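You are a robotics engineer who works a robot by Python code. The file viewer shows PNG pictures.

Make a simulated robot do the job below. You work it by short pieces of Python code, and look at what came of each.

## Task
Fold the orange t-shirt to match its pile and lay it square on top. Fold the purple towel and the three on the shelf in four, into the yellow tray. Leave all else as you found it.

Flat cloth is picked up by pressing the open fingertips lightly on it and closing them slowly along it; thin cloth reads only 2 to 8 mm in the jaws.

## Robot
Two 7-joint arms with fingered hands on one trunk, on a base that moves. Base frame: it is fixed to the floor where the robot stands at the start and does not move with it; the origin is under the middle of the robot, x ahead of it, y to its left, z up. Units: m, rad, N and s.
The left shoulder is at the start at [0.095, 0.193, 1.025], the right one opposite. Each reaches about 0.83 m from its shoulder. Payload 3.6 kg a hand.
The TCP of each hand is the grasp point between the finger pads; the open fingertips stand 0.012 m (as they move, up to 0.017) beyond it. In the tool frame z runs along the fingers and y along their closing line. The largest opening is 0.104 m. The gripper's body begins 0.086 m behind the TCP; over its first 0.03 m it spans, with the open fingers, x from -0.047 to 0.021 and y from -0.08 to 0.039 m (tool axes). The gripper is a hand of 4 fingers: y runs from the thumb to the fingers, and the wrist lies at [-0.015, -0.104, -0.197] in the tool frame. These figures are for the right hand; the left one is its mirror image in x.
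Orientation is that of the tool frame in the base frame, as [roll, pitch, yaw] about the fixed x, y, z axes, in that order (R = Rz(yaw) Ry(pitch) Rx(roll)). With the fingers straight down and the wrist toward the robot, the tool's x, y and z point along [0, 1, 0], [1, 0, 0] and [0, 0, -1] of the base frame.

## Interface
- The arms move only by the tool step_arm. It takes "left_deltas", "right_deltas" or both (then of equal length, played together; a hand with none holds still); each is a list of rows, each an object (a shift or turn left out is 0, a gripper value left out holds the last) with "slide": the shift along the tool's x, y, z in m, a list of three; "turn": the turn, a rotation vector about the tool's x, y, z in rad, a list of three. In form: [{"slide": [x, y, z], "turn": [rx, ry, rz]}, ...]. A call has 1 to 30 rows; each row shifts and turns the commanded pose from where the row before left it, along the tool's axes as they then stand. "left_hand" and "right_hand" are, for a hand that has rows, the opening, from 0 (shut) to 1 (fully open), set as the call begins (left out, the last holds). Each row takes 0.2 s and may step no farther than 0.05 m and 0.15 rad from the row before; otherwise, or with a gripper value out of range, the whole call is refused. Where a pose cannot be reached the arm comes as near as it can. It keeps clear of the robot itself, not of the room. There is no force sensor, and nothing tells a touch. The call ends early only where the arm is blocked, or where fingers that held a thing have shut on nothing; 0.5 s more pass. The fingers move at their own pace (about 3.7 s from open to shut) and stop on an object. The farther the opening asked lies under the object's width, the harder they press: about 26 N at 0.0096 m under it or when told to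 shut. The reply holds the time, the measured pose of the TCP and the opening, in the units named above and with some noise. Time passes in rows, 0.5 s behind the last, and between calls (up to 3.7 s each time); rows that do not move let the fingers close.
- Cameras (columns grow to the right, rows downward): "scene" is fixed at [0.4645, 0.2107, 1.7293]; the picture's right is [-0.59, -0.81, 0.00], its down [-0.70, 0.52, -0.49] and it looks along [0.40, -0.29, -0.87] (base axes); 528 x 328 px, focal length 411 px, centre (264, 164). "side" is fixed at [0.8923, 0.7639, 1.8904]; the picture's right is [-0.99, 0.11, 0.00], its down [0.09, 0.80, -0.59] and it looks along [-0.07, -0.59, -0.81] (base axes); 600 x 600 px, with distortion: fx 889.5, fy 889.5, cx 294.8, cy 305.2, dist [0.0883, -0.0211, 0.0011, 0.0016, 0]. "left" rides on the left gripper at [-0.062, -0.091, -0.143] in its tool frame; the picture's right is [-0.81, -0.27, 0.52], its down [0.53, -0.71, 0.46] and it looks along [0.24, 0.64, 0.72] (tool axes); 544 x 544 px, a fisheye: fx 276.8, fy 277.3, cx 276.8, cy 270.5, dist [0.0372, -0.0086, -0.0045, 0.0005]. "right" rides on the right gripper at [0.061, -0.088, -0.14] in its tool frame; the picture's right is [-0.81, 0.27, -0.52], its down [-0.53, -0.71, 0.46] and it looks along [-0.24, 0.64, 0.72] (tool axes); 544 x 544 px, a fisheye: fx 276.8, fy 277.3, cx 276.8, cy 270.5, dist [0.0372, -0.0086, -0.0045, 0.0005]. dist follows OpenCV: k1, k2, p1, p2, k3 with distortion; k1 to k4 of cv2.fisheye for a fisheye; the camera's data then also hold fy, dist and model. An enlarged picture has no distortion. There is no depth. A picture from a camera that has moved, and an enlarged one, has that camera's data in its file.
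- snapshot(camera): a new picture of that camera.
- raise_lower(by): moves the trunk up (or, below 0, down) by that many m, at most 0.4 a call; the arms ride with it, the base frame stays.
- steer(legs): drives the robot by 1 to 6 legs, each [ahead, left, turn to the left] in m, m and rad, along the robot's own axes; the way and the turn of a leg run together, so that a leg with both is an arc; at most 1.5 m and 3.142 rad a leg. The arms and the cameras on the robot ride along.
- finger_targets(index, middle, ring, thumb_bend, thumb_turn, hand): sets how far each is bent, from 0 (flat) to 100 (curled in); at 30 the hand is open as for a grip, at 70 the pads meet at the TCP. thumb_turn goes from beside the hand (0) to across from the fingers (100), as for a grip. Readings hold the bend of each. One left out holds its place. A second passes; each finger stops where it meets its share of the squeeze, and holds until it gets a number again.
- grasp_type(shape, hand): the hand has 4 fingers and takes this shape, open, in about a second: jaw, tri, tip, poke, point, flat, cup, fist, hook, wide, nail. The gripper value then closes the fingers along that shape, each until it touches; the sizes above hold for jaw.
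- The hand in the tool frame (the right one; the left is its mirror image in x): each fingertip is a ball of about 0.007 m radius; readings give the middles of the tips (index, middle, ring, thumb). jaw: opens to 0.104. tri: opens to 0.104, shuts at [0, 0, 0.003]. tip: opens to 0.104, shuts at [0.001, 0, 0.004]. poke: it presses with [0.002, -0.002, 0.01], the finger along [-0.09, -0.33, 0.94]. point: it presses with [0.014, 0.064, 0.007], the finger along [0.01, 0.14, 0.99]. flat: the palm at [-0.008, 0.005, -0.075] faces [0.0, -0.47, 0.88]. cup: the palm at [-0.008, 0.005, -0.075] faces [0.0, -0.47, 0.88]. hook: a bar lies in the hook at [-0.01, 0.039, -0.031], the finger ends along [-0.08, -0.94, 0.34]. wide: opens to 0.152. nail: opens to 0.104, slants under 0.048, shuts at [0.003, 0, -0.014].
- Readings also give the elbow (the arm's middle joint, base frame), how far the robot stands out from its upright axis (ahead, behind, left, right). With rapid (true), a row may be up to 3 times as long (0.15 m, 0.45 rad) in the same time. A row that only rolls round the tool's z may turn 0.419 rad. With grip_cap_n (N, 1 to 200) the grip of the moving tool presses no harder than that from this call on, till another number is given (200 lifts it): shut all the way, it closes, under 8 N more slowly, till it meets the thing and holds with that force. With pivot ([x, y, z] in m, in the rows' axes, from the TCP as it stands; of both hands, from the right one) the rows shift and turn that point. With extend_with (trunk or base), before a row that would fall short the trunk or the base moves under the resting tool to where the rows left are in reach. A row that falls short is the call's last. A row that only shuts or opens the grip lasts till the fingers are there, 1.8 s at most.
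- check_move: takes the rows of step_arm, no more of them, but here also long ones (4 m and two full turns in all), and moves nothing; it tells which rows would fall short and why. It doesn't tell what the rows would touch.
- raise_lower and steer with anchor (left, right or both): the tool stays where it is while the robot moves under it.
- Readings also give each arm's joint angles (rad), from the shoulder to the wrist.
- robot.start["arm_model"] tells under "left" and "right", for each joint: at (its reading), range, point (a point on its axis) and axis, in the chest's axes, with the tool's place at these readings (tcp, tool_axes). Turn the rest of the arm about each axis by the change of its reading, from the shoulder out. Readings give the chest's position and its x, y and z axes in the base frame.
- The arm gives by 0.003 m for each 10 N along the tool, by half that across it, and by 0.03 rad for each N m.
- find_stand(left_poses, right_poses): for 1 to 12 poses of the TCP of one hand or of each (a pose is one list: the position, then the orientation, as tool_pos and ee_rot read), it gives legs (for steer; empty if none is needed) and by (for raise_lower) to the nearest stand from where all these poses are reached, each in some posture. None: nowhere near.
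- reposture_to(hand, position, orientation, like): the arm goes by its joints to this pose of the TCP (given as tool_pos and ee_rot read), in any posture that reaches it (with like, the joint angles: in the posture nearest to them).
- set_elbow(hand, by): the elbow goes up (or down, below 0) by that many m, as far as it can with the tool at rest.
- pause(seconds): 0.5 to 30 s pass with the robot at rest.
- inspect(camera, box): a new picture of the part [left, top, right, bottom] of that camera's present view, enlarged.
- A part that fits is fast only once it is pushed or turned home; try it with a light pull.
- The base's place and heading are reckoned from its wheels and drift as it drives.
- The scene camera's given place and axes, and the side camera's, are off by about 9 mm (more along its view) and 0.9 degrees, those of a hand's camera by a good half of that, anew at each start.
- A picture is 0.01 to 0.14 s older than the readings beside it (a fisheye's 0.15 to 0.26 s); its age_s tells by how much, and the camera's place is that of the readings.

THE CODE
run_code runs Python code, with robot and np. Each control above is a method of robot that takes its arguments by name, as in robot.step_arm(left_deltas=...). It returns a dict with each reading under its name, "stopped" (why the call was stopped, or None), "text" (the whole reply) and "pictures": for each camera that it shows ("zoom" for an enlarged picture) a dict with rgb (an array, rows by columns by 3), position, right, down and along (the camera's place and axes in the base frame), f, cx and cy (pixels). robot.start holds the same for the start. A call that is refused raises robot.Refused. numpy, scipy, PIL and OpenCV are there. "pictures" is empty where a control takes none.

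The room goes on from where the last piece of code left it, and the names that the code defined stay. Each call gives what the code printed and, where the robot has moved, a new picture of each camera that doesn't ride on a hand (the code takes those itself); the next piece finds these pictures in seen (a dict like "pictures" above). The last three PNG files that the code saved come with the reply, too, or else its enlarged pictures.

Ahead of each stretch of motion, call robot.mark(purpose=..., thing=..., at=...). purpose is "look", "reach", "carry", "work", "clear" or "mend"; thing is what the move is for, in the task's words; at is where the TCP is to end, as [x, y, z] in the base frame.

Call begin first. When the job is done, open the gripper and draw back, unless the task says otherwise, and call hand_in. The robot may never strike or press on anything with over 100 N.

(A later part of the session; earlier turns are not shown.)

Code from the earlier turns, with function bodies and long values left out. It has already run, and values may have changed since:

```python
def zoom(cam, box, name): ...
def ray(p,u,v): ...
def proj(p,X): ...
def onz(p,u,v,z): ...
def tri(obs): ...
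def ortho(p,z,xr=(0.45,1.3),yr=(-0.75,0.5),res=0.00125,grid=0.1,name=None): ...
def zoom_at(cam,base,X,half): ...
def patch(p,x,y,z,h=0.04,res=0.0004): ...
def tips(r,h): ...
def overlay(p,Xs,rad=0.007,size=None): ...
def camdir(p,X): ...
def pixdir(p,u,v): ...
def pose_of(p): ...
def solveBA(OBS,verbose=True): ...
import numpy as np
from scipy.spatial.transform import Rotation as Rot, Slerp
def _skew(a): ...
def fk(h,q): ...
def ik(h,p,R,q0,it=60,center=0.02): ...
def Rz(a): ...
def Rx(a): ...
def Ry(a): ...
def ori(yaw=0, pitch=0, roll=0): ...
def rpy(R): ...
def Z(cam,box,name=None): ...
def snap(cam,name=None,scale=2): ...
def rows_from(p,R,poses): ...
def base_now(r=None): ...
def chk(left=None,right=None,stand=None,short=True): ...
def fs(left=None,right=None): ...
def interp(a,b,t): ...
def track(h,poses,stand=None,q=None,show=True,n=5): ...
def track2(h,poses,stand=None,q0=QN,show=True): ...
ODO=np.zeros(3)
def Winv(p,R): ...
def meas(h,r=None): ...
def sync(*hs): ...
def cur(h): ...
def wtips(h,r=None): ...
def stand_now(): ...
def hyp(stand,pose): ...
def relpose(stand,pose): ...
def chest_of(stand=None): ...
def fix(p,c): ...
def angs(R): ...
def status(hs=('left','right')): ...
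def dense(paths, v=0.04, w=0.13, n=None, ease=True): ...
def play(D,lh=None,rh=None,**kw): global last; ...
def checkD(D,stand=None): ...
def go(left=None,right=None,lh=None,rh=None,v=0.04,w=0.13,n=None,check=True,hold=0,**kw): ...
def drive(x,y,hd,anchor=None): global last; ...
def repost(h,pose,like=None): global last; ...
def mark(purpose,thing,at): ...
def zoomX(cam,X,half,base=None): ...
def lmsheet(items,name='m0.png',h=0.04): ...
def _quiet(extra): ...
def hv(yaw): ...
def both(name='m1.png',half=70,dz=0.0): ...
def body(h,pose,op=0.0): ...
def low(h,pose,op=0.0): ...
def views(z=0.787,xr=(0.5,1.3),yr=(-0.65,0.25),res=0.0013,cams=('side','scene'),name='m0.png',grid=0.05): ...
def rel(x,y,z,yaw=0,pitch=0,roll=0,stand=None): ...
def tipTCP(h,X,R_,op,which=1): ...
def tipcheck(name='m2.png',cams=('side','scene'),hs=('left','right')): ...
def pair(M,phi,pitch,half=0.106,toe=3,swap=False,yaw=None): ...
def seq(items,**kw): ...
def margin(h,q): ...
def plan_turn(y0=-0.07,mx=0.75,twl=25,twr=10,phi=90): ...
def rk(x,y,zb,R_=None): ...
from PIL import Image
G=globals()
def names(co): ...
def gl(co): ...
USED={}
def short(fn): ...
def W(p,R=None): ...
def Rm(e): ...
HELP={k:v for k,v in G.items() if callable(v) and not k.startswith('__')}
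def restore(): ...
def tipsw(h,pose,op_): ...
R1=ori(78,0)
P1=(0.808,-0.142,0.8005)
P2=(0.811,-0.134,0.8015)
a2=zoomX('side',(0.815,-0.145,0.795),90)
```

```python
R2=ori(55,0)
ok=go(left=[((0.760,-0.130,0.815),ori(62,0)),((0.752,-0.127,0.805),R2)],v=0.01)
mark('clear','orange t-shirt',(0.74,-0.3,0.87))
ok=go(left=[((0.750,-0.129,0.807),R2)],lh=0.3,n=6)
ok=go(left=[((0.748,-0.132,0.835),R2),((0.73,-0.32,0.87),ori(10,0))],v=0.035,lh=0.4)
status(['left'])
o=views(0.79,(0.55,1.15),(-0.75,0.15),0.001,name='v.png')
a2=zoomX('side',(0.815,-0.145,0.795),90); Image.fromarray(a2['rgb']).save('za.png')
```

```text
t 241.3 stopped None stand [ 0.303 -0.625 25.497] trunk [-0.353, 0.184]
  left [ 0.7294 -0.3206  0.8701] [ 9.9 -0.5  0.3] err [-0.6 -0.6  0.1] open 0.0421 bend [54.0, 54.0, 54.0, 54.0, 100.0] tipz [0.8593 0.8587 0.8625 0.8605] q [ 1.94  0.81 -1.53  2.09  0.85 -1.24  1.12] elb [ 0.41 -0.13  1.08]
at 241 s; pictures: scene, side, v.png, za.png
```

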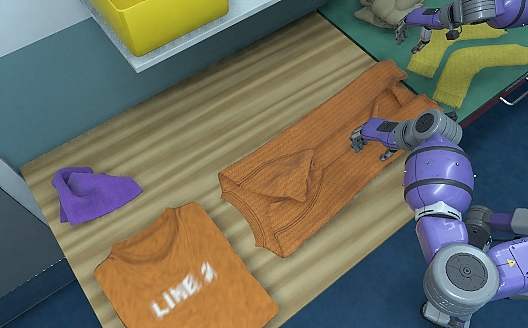

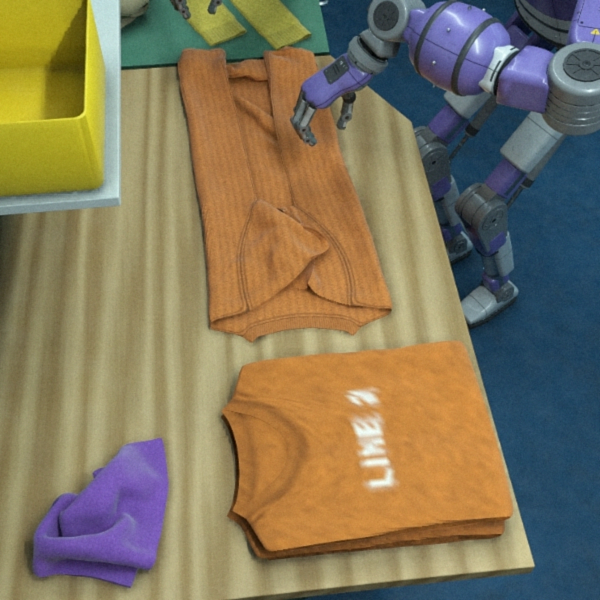

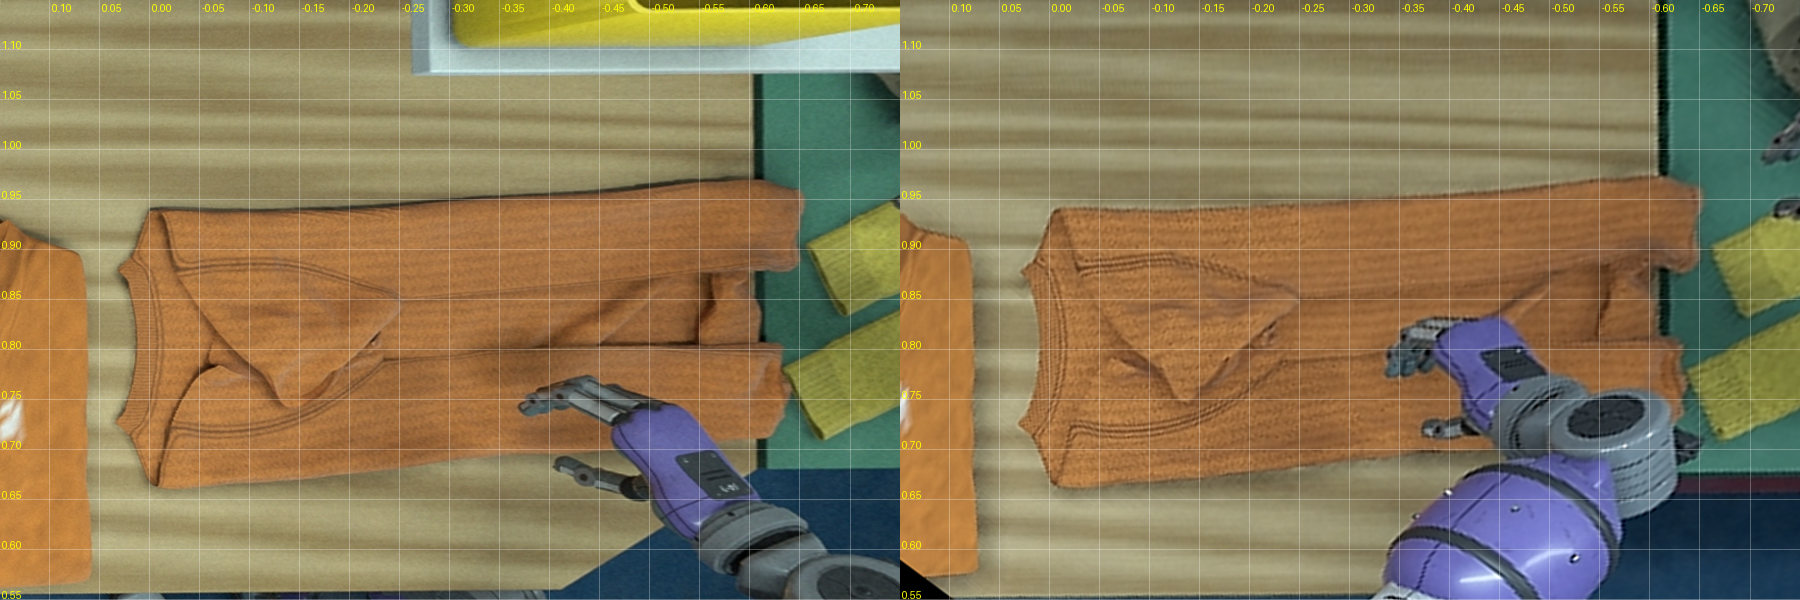

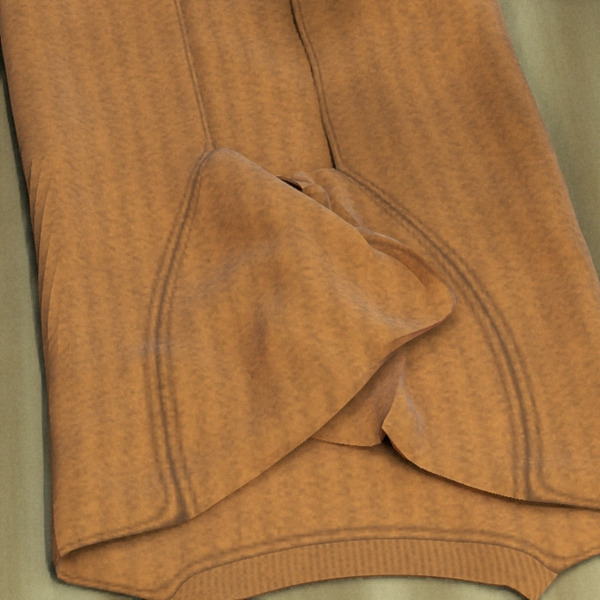

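```python
uS=np.array([-0.0476,0.9989,0])
PL0=np.array([0.737,-0.582,0.7937]); PR0=np.array([0.930,-0.585,0.794])
prof=[(0,0),(0.02,0.035),(0.07,0.085),(0.16,0.15),(0.28,0.18),(0.40,0.13),(0.49,0.05),(0.525,0.014)]
def foldpath(yl,yr):
    L=[];Rr_=[]
    for d,h in prof:
        t=d/0.525
        L.append((PL0+uS*d+[0,0,h],ori(yl[0]+(yl[1]-yl[0])*t,0)))
        Rr_.append((PR0+uS*d+[0,0,h],ori(yr[0]+(yr[1]-yr[0])*t,0)))
    return L,Rr_
for st in [(0.40,-0.31,0),(0.38,-0.33,8),(0.40,-0.36,15),(0.36,-0.28,0)]:
    for yl,yr in [((-70,-60),(60,70)),((-55,-45),(55,65))]:
        L,Rr_=foldpath(yl,yr)
        pre=[(L[0][0]+[0,0,0.06],L[0][1])],[(Rr_[0][0]+[0,0,0.06],Rr_[0][1])]
        print(st,yl,yr,chk(left=pre[0]+L,right=pre[1]+Rr_,stand=st)[:260])
```

```text
(0.4, -0.31, 0) (-70, -60) (60, 70) left hand would fall short: row 6, 7, 8, 9 (row 6: joint 4 at its end (1 is at the shoulder); short by 0.007 m and 0.0 rad; another posture of the arm reaches the last pose)
(0.4, -0.31, 0) (-55, -45) (55, 65) left hand would fall short: row 6, 7, 8, 9 (row 6: joint 4 at its end (1 is at the shoulder); short by 0.041 m and 0.017 rad; another posture of the arm reaches the last pose)
(0.38, -0.33, 8) (-70, -60) (60, 70) every row is in reach
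(0.38, -0.33, 8) (-55, -45) (55, 65) left hand would fall short: row 7, 8 (row 7: joint 4 at its end (1 is at the shoulder); short by 0.076 m and 0.035 rad; another posture of the arm reaches the last pose)
(0.4, -0.36, 15) (-70, -60) (60, 70) every row is in reach
(0.4, -0.36, 15) (-55, -45) (55, 65) left hand would fall short: row 7 (row 7: joint 4 at its end (1 is at the shoulder); short by 0.065 m and 0.035 rad; another posture of the arm reaches the last pose)
(0.36, -0.28, 0) (-70, -60) (60, 70) every row is in reach
(0.36, -0.28, 0) (-55, -45) (55, 65) left hand would fall short: row 7, 8, 9 (row 7: joint 4 at its end (1 is at the shoulder); short by 0.074 m and 0.035 rad; another posture of the arm reaches the last pose)
at 241 s; pictures: scene, side
```

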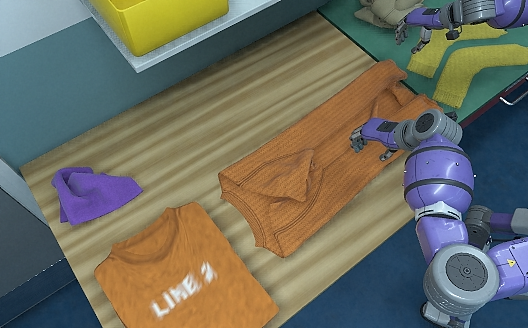

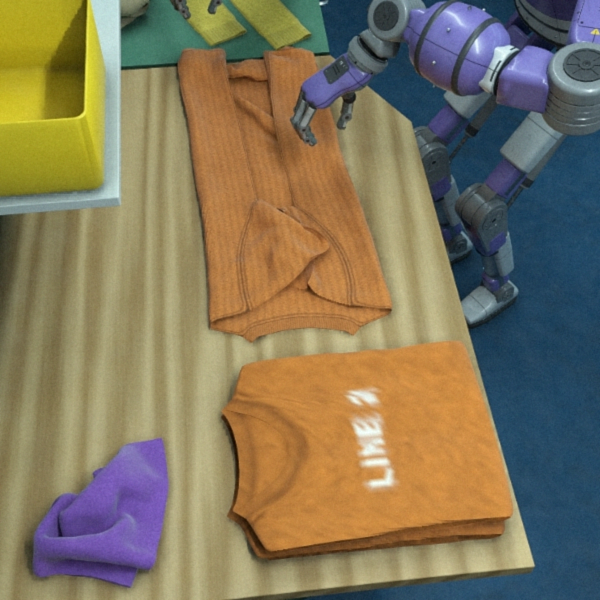

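```python
for st in [(0.35,-0.30,3),(0.35,-0.33,8),(0.33,-0.30,4)]:
    for yl,yr in [((-78,-70),(68,78)),((-70,-65),(62,72))]:
        L,Rr_=foldpath(yl,yr)
        pre=[(L[0][0]+[0,0,0.06],L[0][1])],[(Rr_[0][0]+[0,0,0.06],Rr_[0][1])]
        print(st,yl,yr,chk(left=pre[0]+L,right=pre[1]+Rr_,stand=st)[:260])
st=(0.35,-0.30,3)
L,Rr_=foldpath((-78,-70),(68,78))
track2('left',L,st); track2('right',Rr_,st,q0=np.array([1.42,1.07,-0.88,2.04,0.67,-1.41,1.09]))
```

```text
(0.35, -0.3, 3) (-78, -70) (68, 78) every row is in reach
(0.35, -0.3, 3) (-70, -65) (62, 72) every row is in reach
(0.35, -0.33, 8) (-78, -70) (68, 78) every row is in reach
(0.35, -0.33, 8) (-70, -65) (62, 72) every row is in reach
(0.33, -0.3, 4) (-78, -70) (68, 78) every row is in reach
(0.33, -0.3, 4) (-70, -65) (62, 72) every row is in reach
left [ 0.74 -0.58  0.79] err 0.000 [ 1.6  -0.25 -1.46  1.35  0.93 -1.04  0.15] elbow [ 0.68 -0.19  0.97] wrist [ 0.73 -0.48  0.99]
left [ 0.74 -0.56  0.83] err 0.000 [ 1.65 -0.18 -1.41  1.49  0.96 -1.13  0.2 ] elbow [ 0.69 -0.17  0.99] wrist [ 0.73 -0.46  1.03]
left [ 0.73 -0.51  0.88] err 0.000 [ 1.76 -0.03 -1.37  1.72  1.05 -1.2   0.29] elbow [ 0.71 -0.12  1.01] wrist [ 0.72 -0.41  1.08]
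left [ 0.73 -0.42  0.94] err 0.000 [ 1.9   0.23 -1.28  2.01  1.24 -1.27  0.36] elbow [ 0.72 -0.04  1.06] wrist [ 0.72 -0.32  1.14]
left [ 0.72 -0.3   0.97] err 0.000 [ 1.91  0.62 -1.15  2.26  1.46 -1.28  0.27] elbow [0.68 0.07 1.07] wrist [ 0.71 -0.2   1.17]
left [ 0.72 -0.18  0.92] err 0.000 [ 1.67  1.08 -1.05  2.36  1.56 -1.16 -0.08] elbow [0.57 0.17 1.06] wrist [ 0.7  -0.08  1.12]
left [ 0.71 -0.09  0.84] err 0.000 [ 1.33  1.36 -1.01  2.27  1.62 -0.92 -0.51] elbow [0.48 0.2  1.07] wrist [0.69 0.01 1.04]
left [ 0.71 -0.06  0.81] err 0.000 [ 1.15  1.41 -0.94  2.18  1.68 -0.84 -0.71] elbow [0.46 0.21 1.07] wrist [0.69 0.05 1.  ]
right [ 0.93 -0.58  0.79] err 0.000 [ 1.4   0.92 -0.78  1.22  1.69 -1.26 -1.1 ] elbow [ 0.62 -0.71  1.  ] wrist [ 0.9  -0.69  0.99]
right [ 0.93 -0.57  0.83] err 0.000 [ 1.42  0.92 -0.73  1.32  1.65 -1.32 -0.98] elbow [ 0.62 -0.71  1.  ] wrist [ 0.9  -0.67  1.03]
right [ 0.93 -0.52  0.88] err 0.000 [ 1.52  0.9  -0.77  1.46  1.62 -1.36 -0.79] elbow [ 0.63 -0.71  1.02] wrist [ 0.9  -0.62  1.08]
right [ 0.92 -0.43  0.94] err 0.000 [ 1.71  0.77 -0.87  1.56  1.59 -1.4  -0.53] elbow [ 0.67 -0.68  1.04] wrist [ 0.9  -0.53  1.14]
right [ 0.92 -0.31  0.97] err 0.000 [ 1.86  0.53 -1.    1.54  1.52 -1.38 -0.32] elbow [ 0.72 -0.61  1.06] wrist [ 0.9  -0.41  1.17]
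right [ 0.91 -0.19  0.92] err 0.000 [ 1.84  0.24 -1.12  1.37  1.38 -1.25 -0.26] elbow [ 0.74 -0.52  1.05] wrist [ 0.9  -0.29  1.12]
right [ 0.91 -0.1   0.84] err 0.000 [ 1.75 -0.03 -1.19  1.06  1.27 -1.1  -0.35] elbow [ 0.73 -0.43  1.02] wrist [ 0.9  -0.2   1.04]
right [ 0.91 -0.06  0.81] err 0.000 [ 1.71 -0.18 -1.17  0.84  1.23 -1.03 -0.46] elbow [ 0.71 -0.39  1.01] wrist [ 0.9  -0.17  1.01]
at 241 s; pictures: scene, side
```

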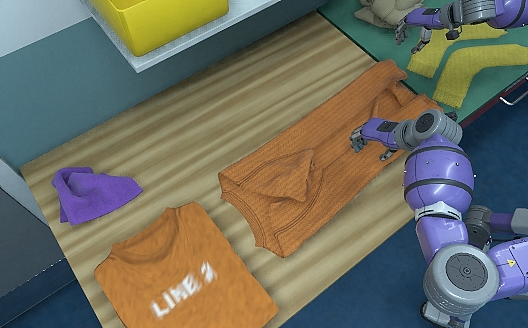

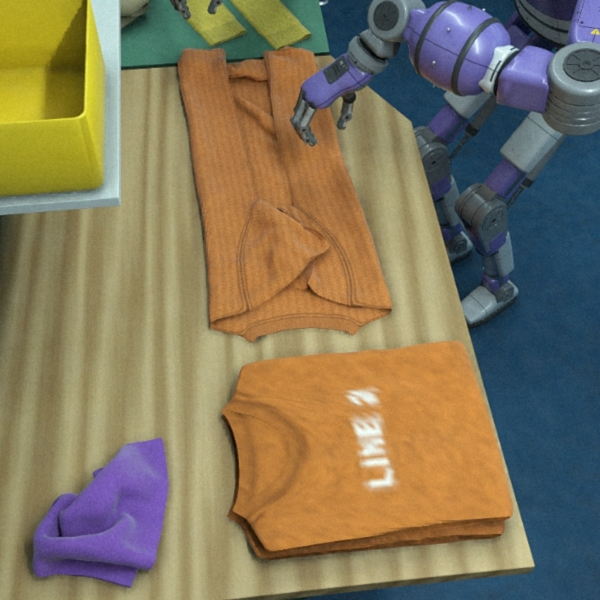

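```python
mark('reach','orange t-shirt hem',tuple(PL0))
drive(0.35,-0.32,6)
L,Rr_=foldpath((-76,-68),(66,76))
ok=go(left=[((0.77,-0.40,0.87),ori(-45,0)),(L[0][0]+[0,0,0.03],L[0][1])],right=[((0.928,-0.56,0.865),ori(32,2)),(Rr_[0][0]+[0,0,0.035],Rr_[0][1])],lh=0.42,rh=0.42,v=0.04,w=0.14)
status()
tipcheck()
```

```text
t 247.8 stopped None stand [ 0.352 -0.32   4.813] trunk [-0.351, 0.185]
  left [ 0.7367 -0.5822  0.8245] [-75.7   0.    0. ] err [-0.3 -0.2  0.8] open 0.0439 bend [53.0, 54.0, 54.0, 53.0, 100.0] tipz [0.8131 0.8134 0.8177 0.8145] q [ 1.83 -0.22 -1.61  1.47  1.08 -0.94  0.35] elb [ 0.71 -0.19  1.03]
  right [ 0.9299 -0.586   0.829 ] [66.1  0.   0.1] err [-0.1 -1.  -0. ] open 0.0421 bend [53.0, 53.0, 53.0, 55.0, 100.0] tipz [0.8186 0.818  0.8221 0.8191] q [ 1.44  1.05 -0.85  1.39  1.74 -1.2  -0.94] elb [ 0.62 -0.75  1.02]
at 248 s; pictures: scene, side, m2.png
```

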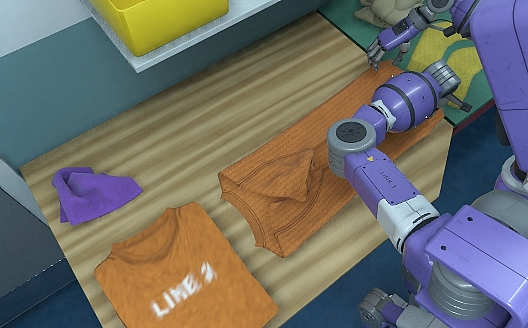

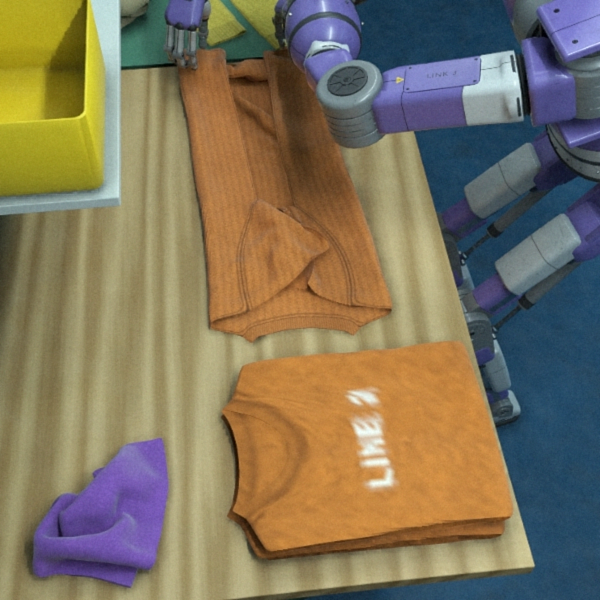

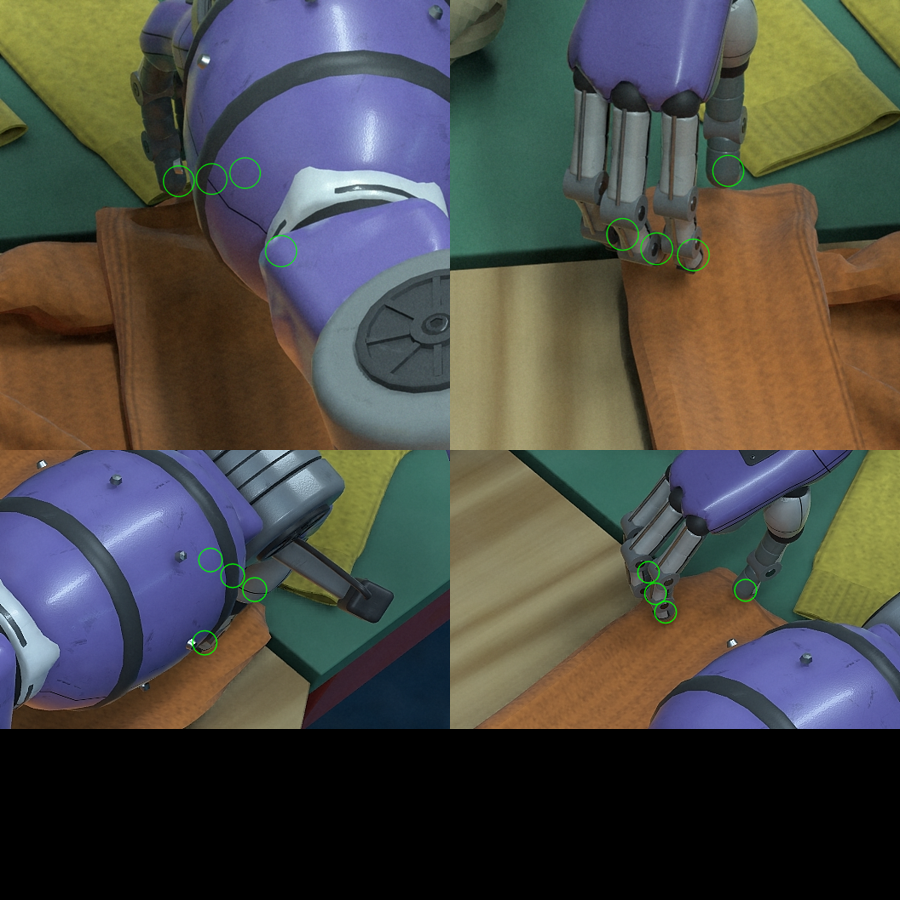

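```python
ok=go(left=[L[0]],right=[Rr_[0]],v=0.012)
status()
ok=go(left=[L[0]],right=[Rr_[0]],lh=0,rh=0,n=7,hold=2)
mark('work','orange t-shirt',tuple(L[-1][0]))
ok=go(left=[(L[0][0]+[0,0.004,0.018],L[0][1]),L[1],L[2]],right=[(Rr_[0][0]+[0,0.004,0.018],Rr_[0][1]),Rr_[1],Rr_[2]],v=0.018)
status()
both('m1.png',half=170)
```

```text
t 249.0 stopped None stand [ 0.352 -0.32   4.813] trunk [-0.351, 0.185]
  left [ 0.7367 -0.5826  0.796 ] [-75.8   0.2   0. ] err [-0.3 -0.6  2.3] open 0.0441 bend [54.0, 54.0, 54.0, 53.0, 100.0] tipz [0.7847 0.7859 0.7893 0.7861] q [ 1.74 -0.22 -1.61  1.43  1.01 -0.94  0.31] elb [ 0.7  -0.19  1.  ]
  right [ 0.9295 -0.5855  0.7955] [66.1  0.1 -0. ] err [-0.5 -0.5  1.5] open 0.0421 bend [53.0, 53.0, 53.0, 55.0, 100.0] tipz [0.7851 0.7845 0.7886 0.7856] q [ 1.38  1.02 -0.86  1.35  1.74 -1.15 -0.99] elb [ 0.62 -0.74  1.01]
t 255.1 stopped None stand [ 0.352 -0.32   4.813] trunk [-0.351, 0.185]
  left [ 0.7333 -0.5124  0.8793] [-74.7  -0.   -0.1] err [-0.4 -0.3  0.6] open 0.0 bend [69.0, 71.0, 71.0, 67.0, 100.0] tipz [0.8679 0.8684 0.8716 0.8683] q [ 1.86  0.   -1.47  1.78  1.1  -1.12  0.4 ] elb [ 0.72 -0.12  1.04]
  right [ 0.9265 -0.5152  0.8789] [67.6 -0.1  0.2] err [-0.2 -0.1 -0.1] open 0.0 bend [70.0, 70.0, 71.0, 68.0, 100.0] tipz [0.8678 0.8667 0.8708 0.8696] q [ 1.55  0.99 -0.88  1.56  1.66 -1.25 -0.69] elb [ 0.64 -0.74  1.03]
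at 255 s; pictures: scene, side, m1.png
```

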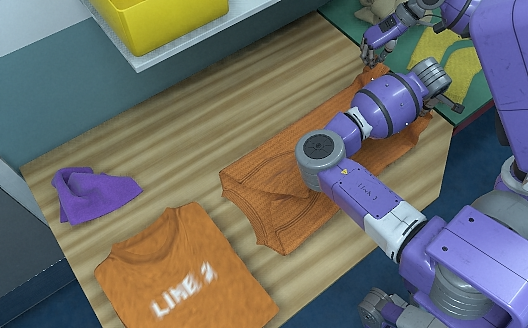

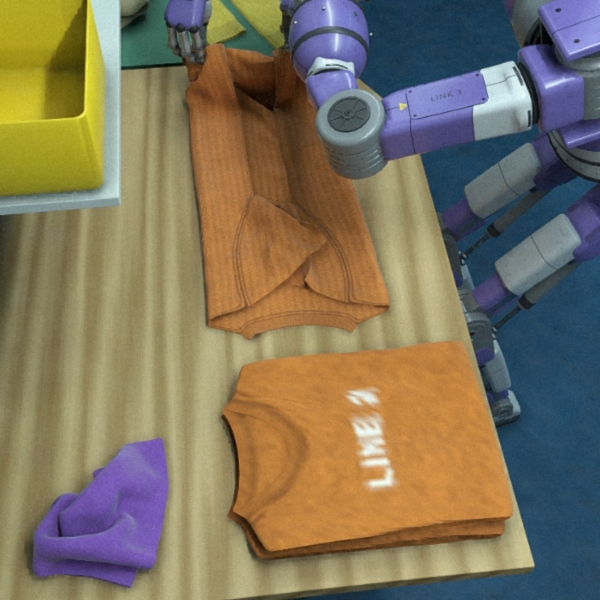

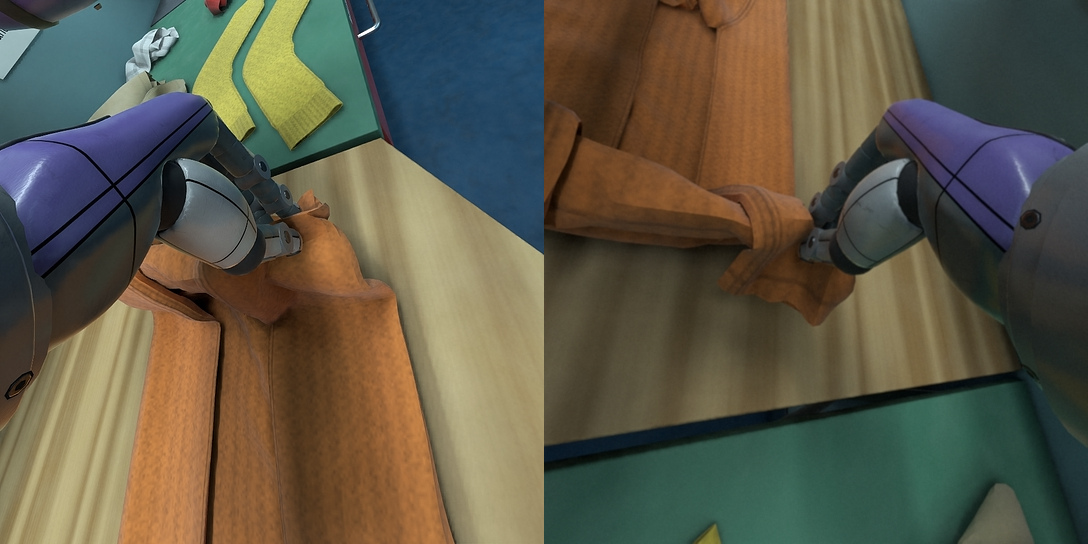

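```python
ok=go(left=L[3:6],right=Rr_[3:6],v=0.03)
status()
both('m1.png',half=200)
o=views(0.79,(0.55,1.15),(-0.75,0.15),0.001,name='v.png')
```

```text
t 262.4 stopped None stand [ 0.352 -0.32   4.813] trunk [-0.351, 0.185]
  left [ 0.7175 -0.1825  0.9238] [-69.9  -0.1   0.1] err [-0.5 -0.1  0.1] open 0.0 bend [69.0, 71.0, 71.0, 67.0, 100.0] tipz [0.9121 0.9129 0.9163 0.9128] q [ 1.77  1.12 -1.16  2.36  1.59 -1.1  -0.12] elb [0.54 0.16 1.07]
  right [ 0.9107 -0.186   0.9242] [73.6  0.2  0. ] err [-0.3 -0.6  0.2] open 0.0 bend [70.0, 70.0, 71.0, 68.0, 100.0] tipz [0.9143 0.912  0.9162 0.914 ] q [ 1.83  0.26 -1.12  1.41  1.32 -1.24 -0.16] elb [ 0.75 -0.53  1.04]
at 263 s; pictures: scene, side, m1.png, v.png
```

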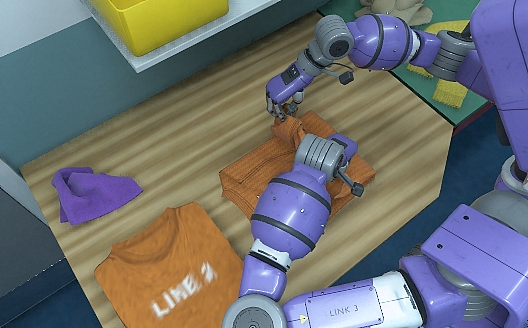

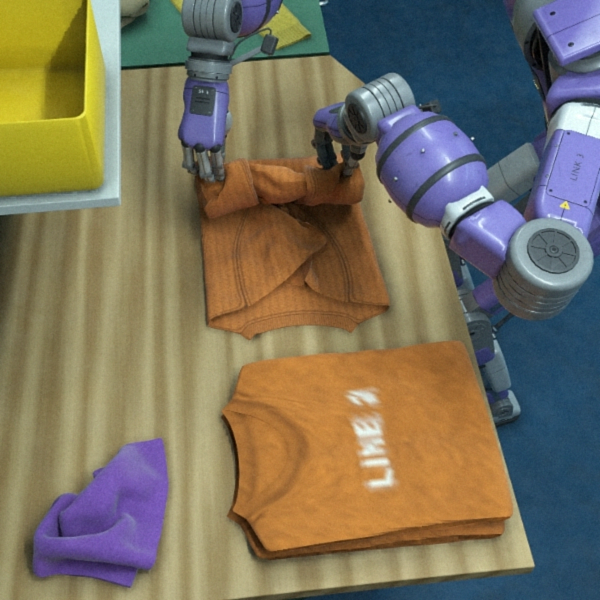

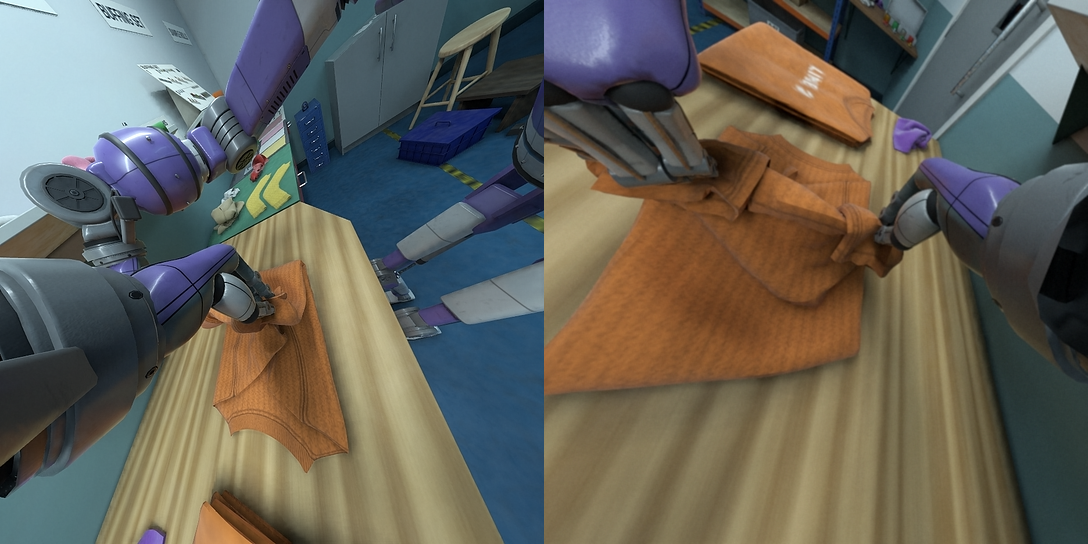

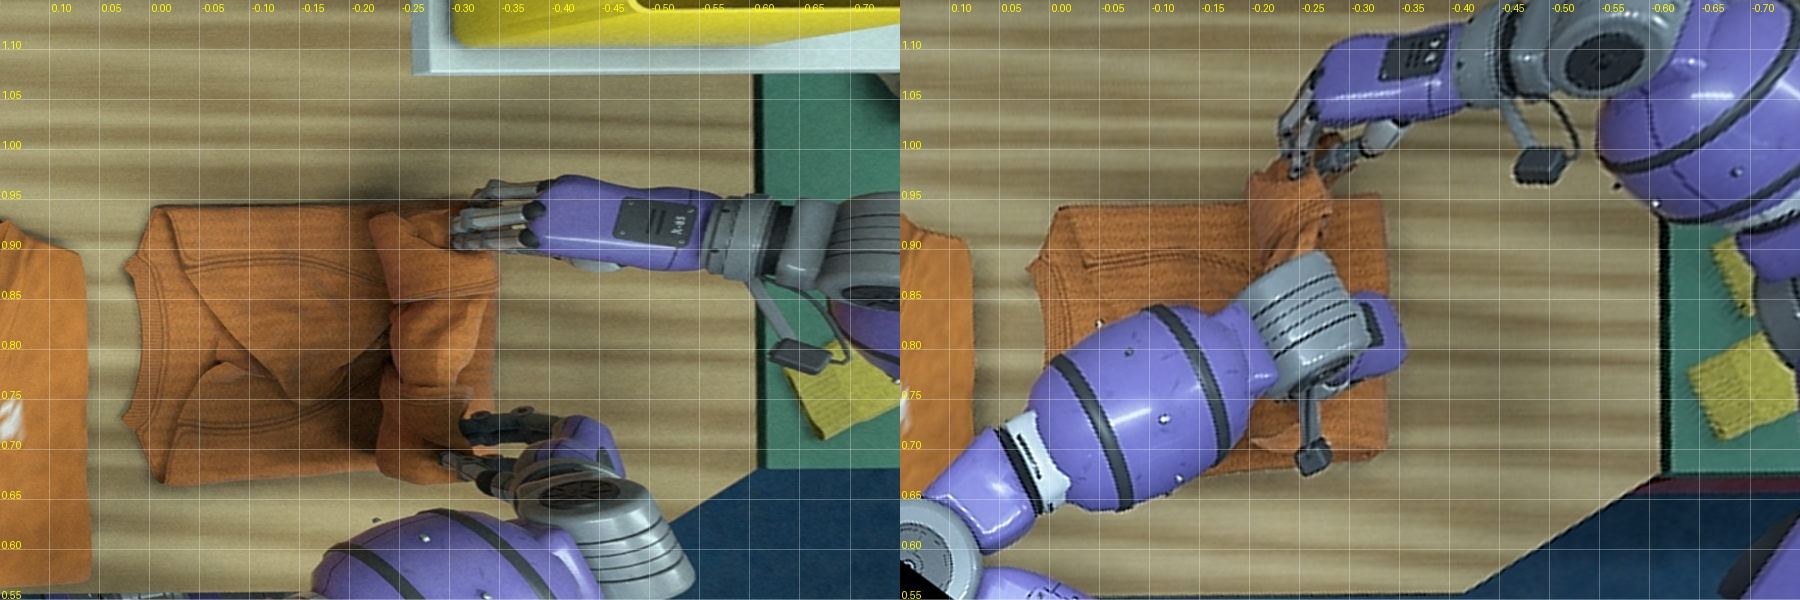

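```python
ok=go(left=[L[6],(L[7][0]+[0,0,0.006],L[7][1])],right=[Rr_[6],(Rr_[7][0]+[0,0,0.006],Rr_[7][1])],v=0.022)
status()
both('m1.png',half=200)
o=views(0.79,(0.55,1.15),(-0.55,0.15),0.0008,name='v.png')
```

```text
t 266.5 stopped None stand [ 0.352 -0.32   4.813] trunk [-0.351, 0.185]
  left [ 0.7117 -0.0586  0.8143] [-68.  -0.   0.] err [-0.3 -1.   0.6] open 0.0 bend [69.0, 71.0, 71.0, 67.0, 100.0] tipz [0.8026 0.8034 0.8057 0.8033] q [ 1.46  1.44 -1.25  2.16  1.75 -0.82 -0.75] elb [0.45 0.19 1.08]
  right [ 0.9043 -0.0615  0.8162] [75.8 -0.  -0.1] err [-0.7 -0.9  2.2] open 0.0 bend [70.0, 70.0, 71.0, 68.0, 100.0] tipz [0.8063 0.804  0.8083 0.806 ] q [ 1.8  -0.14 -1.36  0.88  1.35 -0.94 -0.31] elb [ 0.73 -0.41  1.03]
at 267 s; pictures: scene, side, m1.png, v.png
```

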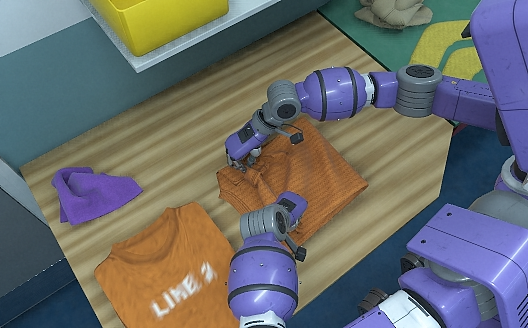

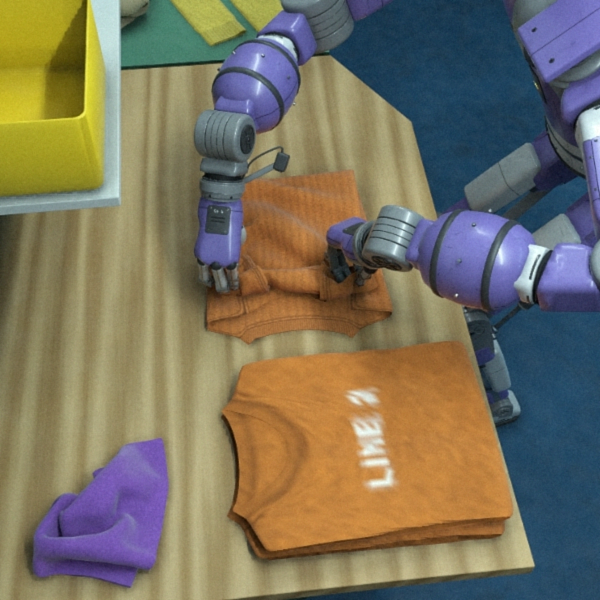

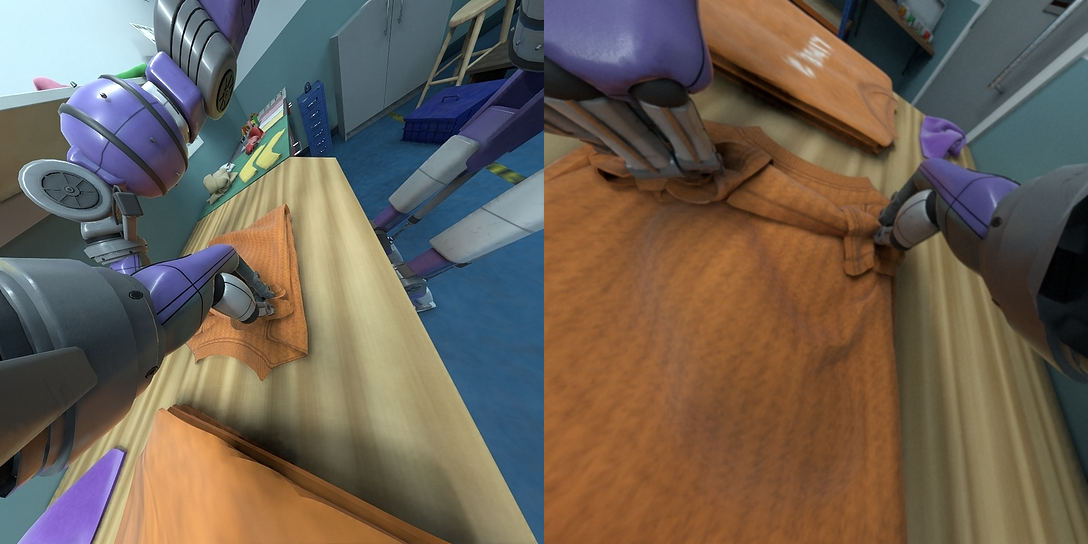

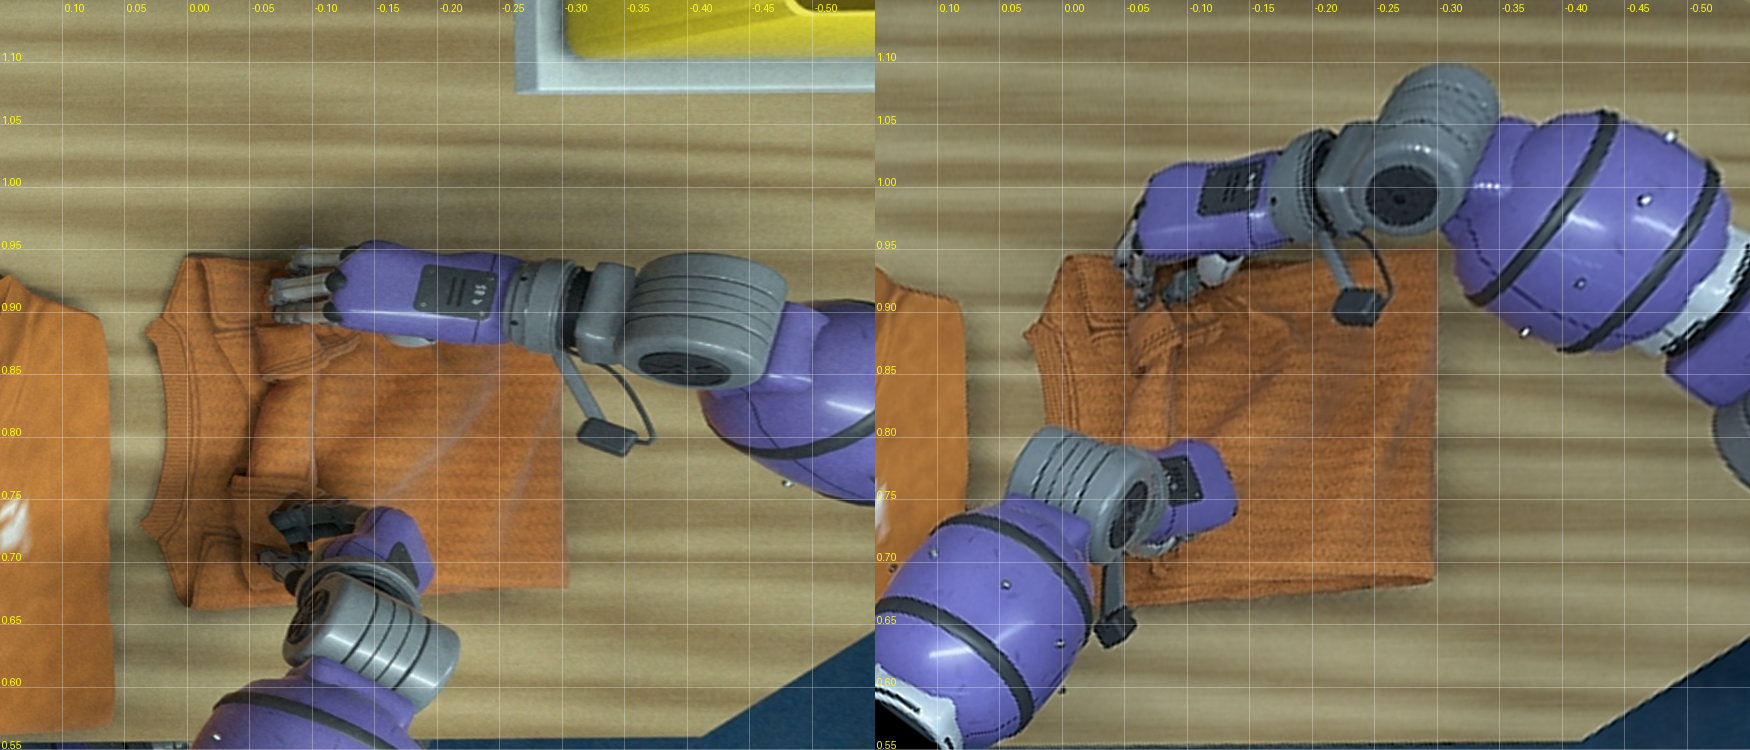

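```python
mark('mend','orange t-shirt',(0.714,-0.104,0.812))
def fp(d,h):
    t=d/0.525
    return (PL0+uS*d+[0,0,h],ori(-76+8*t,0)),(PR0+uS*d+[0,0,h],ori(66+10*t,0))
seg=[fp(*x) for x in [(0.49,0.07),(0.42,0.14),(0.32,0.18)]]
ok=go(left=[s[0] for s in seg],right=[s[1] for s in seg],v=0.03)
status()
o=views(0.79,(0.55,1.15),(-0.55,0.15),0.0008,name='v.png')
both('m1.png',half=200)
```

```text
t 269.5 stopped None stand [ 0.352 -0.32   4.813] trunk [-0.351, 0.185]
  left [ 0.7212 -0.2625  0.9745] [-71.1   0.   -0.1] err [-0.6 -0.1  0.8] open 0.0 bend [69.0, 71.0, 71.0, 67.0, 100.0] tipz [0.9628 0.9636 0.9658 0.9635] q [ 1.93  0.81 -1.16  2.31  1.56 -1.22  0.17] elb [0.63 0.11 1.09]
  right [ 0.9143 -0.2667  0.9743] [72.3  0.   0.1] err [-0.5 -1.3  0.3] open 0.0 bend [70.0, 70.0, 71.0, 68.0, 100.0] tipz [0.9644 0.9621 0.9662 0.9641] q [ 1.99  0.5  -1.21  1.54  1.56 -1.23 -0.17] elb [ 0.74 -0.6   1.09]
at 270 s; pictures: scene, side, v.png, m1.png
```

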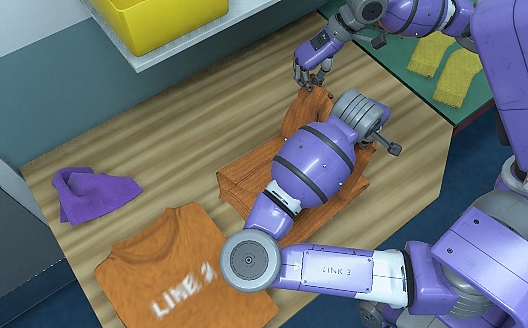

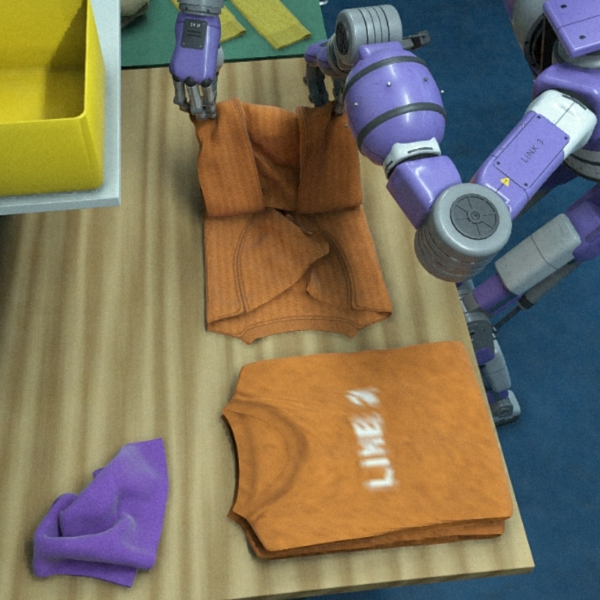

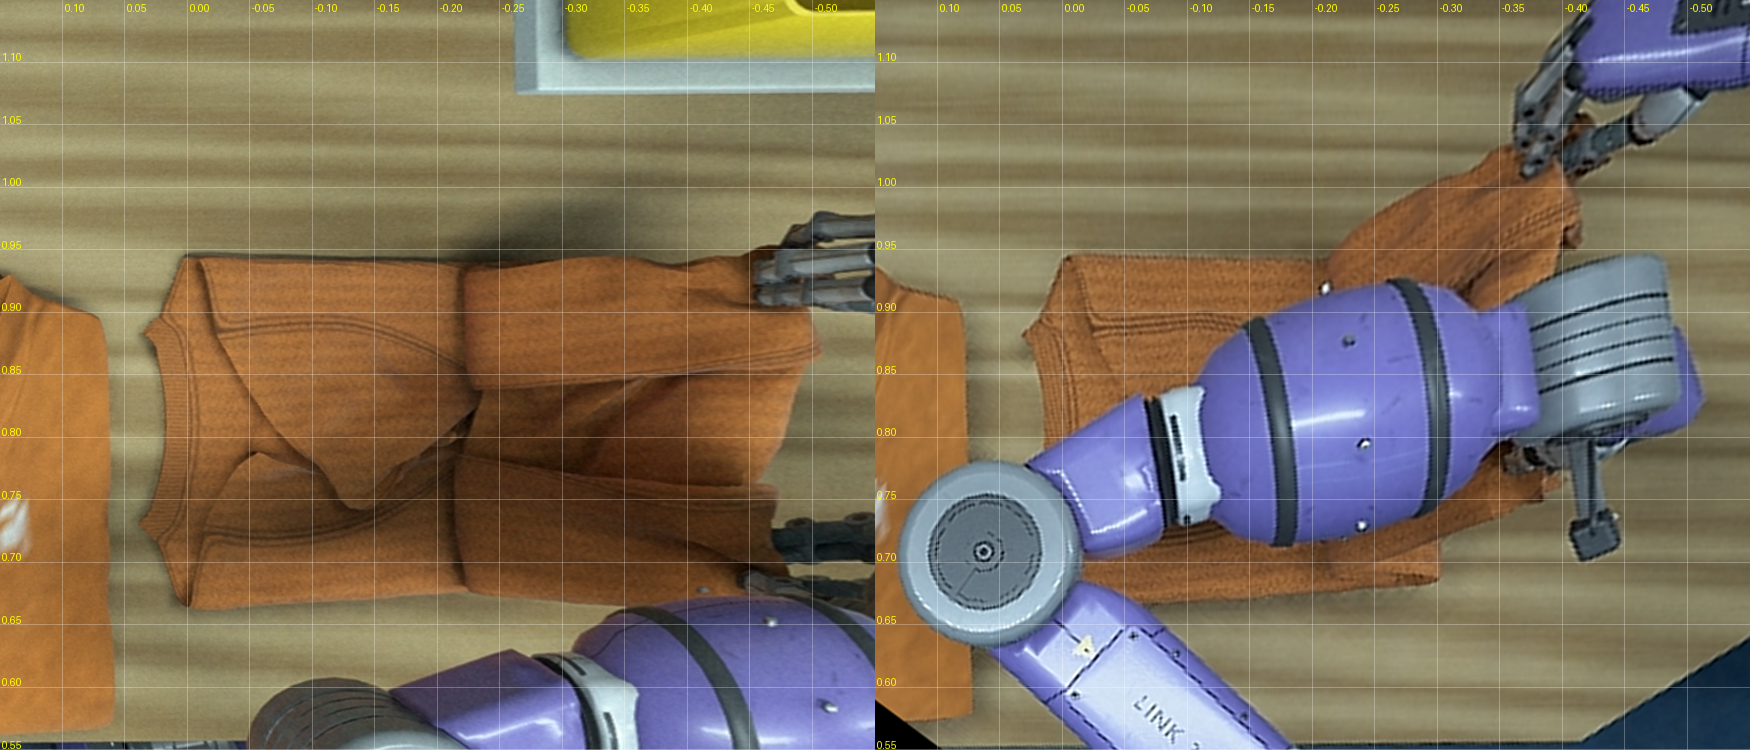

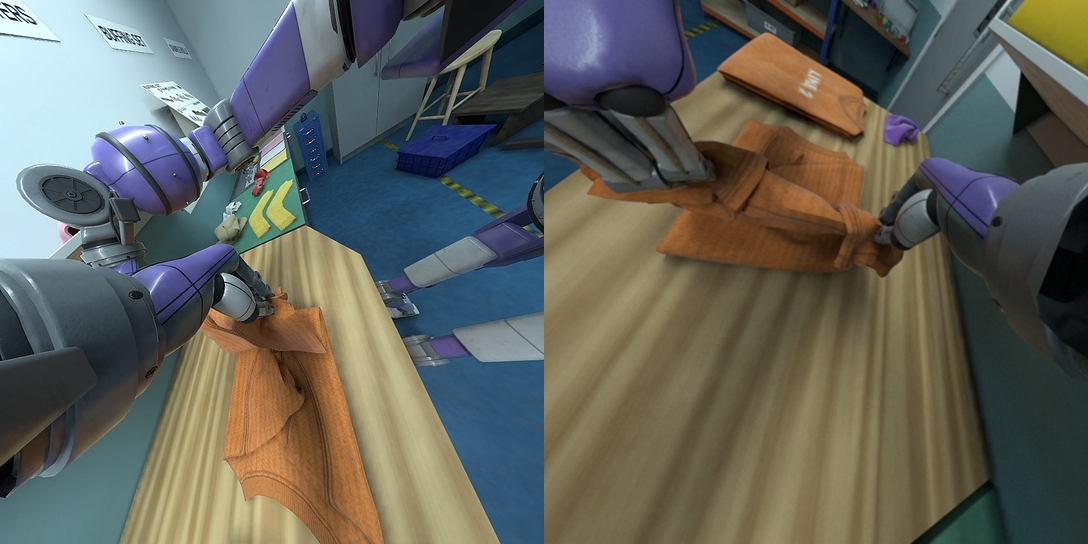

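```python
seg=[fp(*x) for x in [(0.25,0.215),(0.18,0.215),(0.135,0.175)]]
ok=go(left=[s[0] for s in seg],right=[s[1] for s in seg],v=0.028)
status()
o=views(0.79,(0.55,1.15),(-0.55,0.15),0.0008,name='v.png')
both('m1.png',half=200)
```

```text
t 272.2 stopped None stand [ 0.352 -0.32   4.813] trunk [-0.351, 0.185]
  left [ 0.7301 -0.4476  0.9693] [-73.9   0.1   0.2] err [-0.5 -0.5  0.6] open 0.0 bend [69.0, 71.0, 71.0, 67.0, 100.0] tipz [0.9576 0.9584 0.9625 0.9583] q [ 2.03  0.18 -1.33  1.98  1.32 -1.22  0.42] elb [ 0.72 -0.06  1.1 ]
  right [ 0.9231 -0.4514  0.9698] [68.8  0.1 -0.1] err [-0.5 -1.3  0.8] open 0.0 bend [70.0, 70.0, 71.0, 68.0, 100.0] tipz [0.9599 0.9576 0.9619 0.96  ] q [ 1.89  0.92 -1.08  1.62  1.73 -1.29 -0.47] elb [ 0.67 -0.72  1.08]
at 273 s; pictures: scene, side, v.png, m1.png
```

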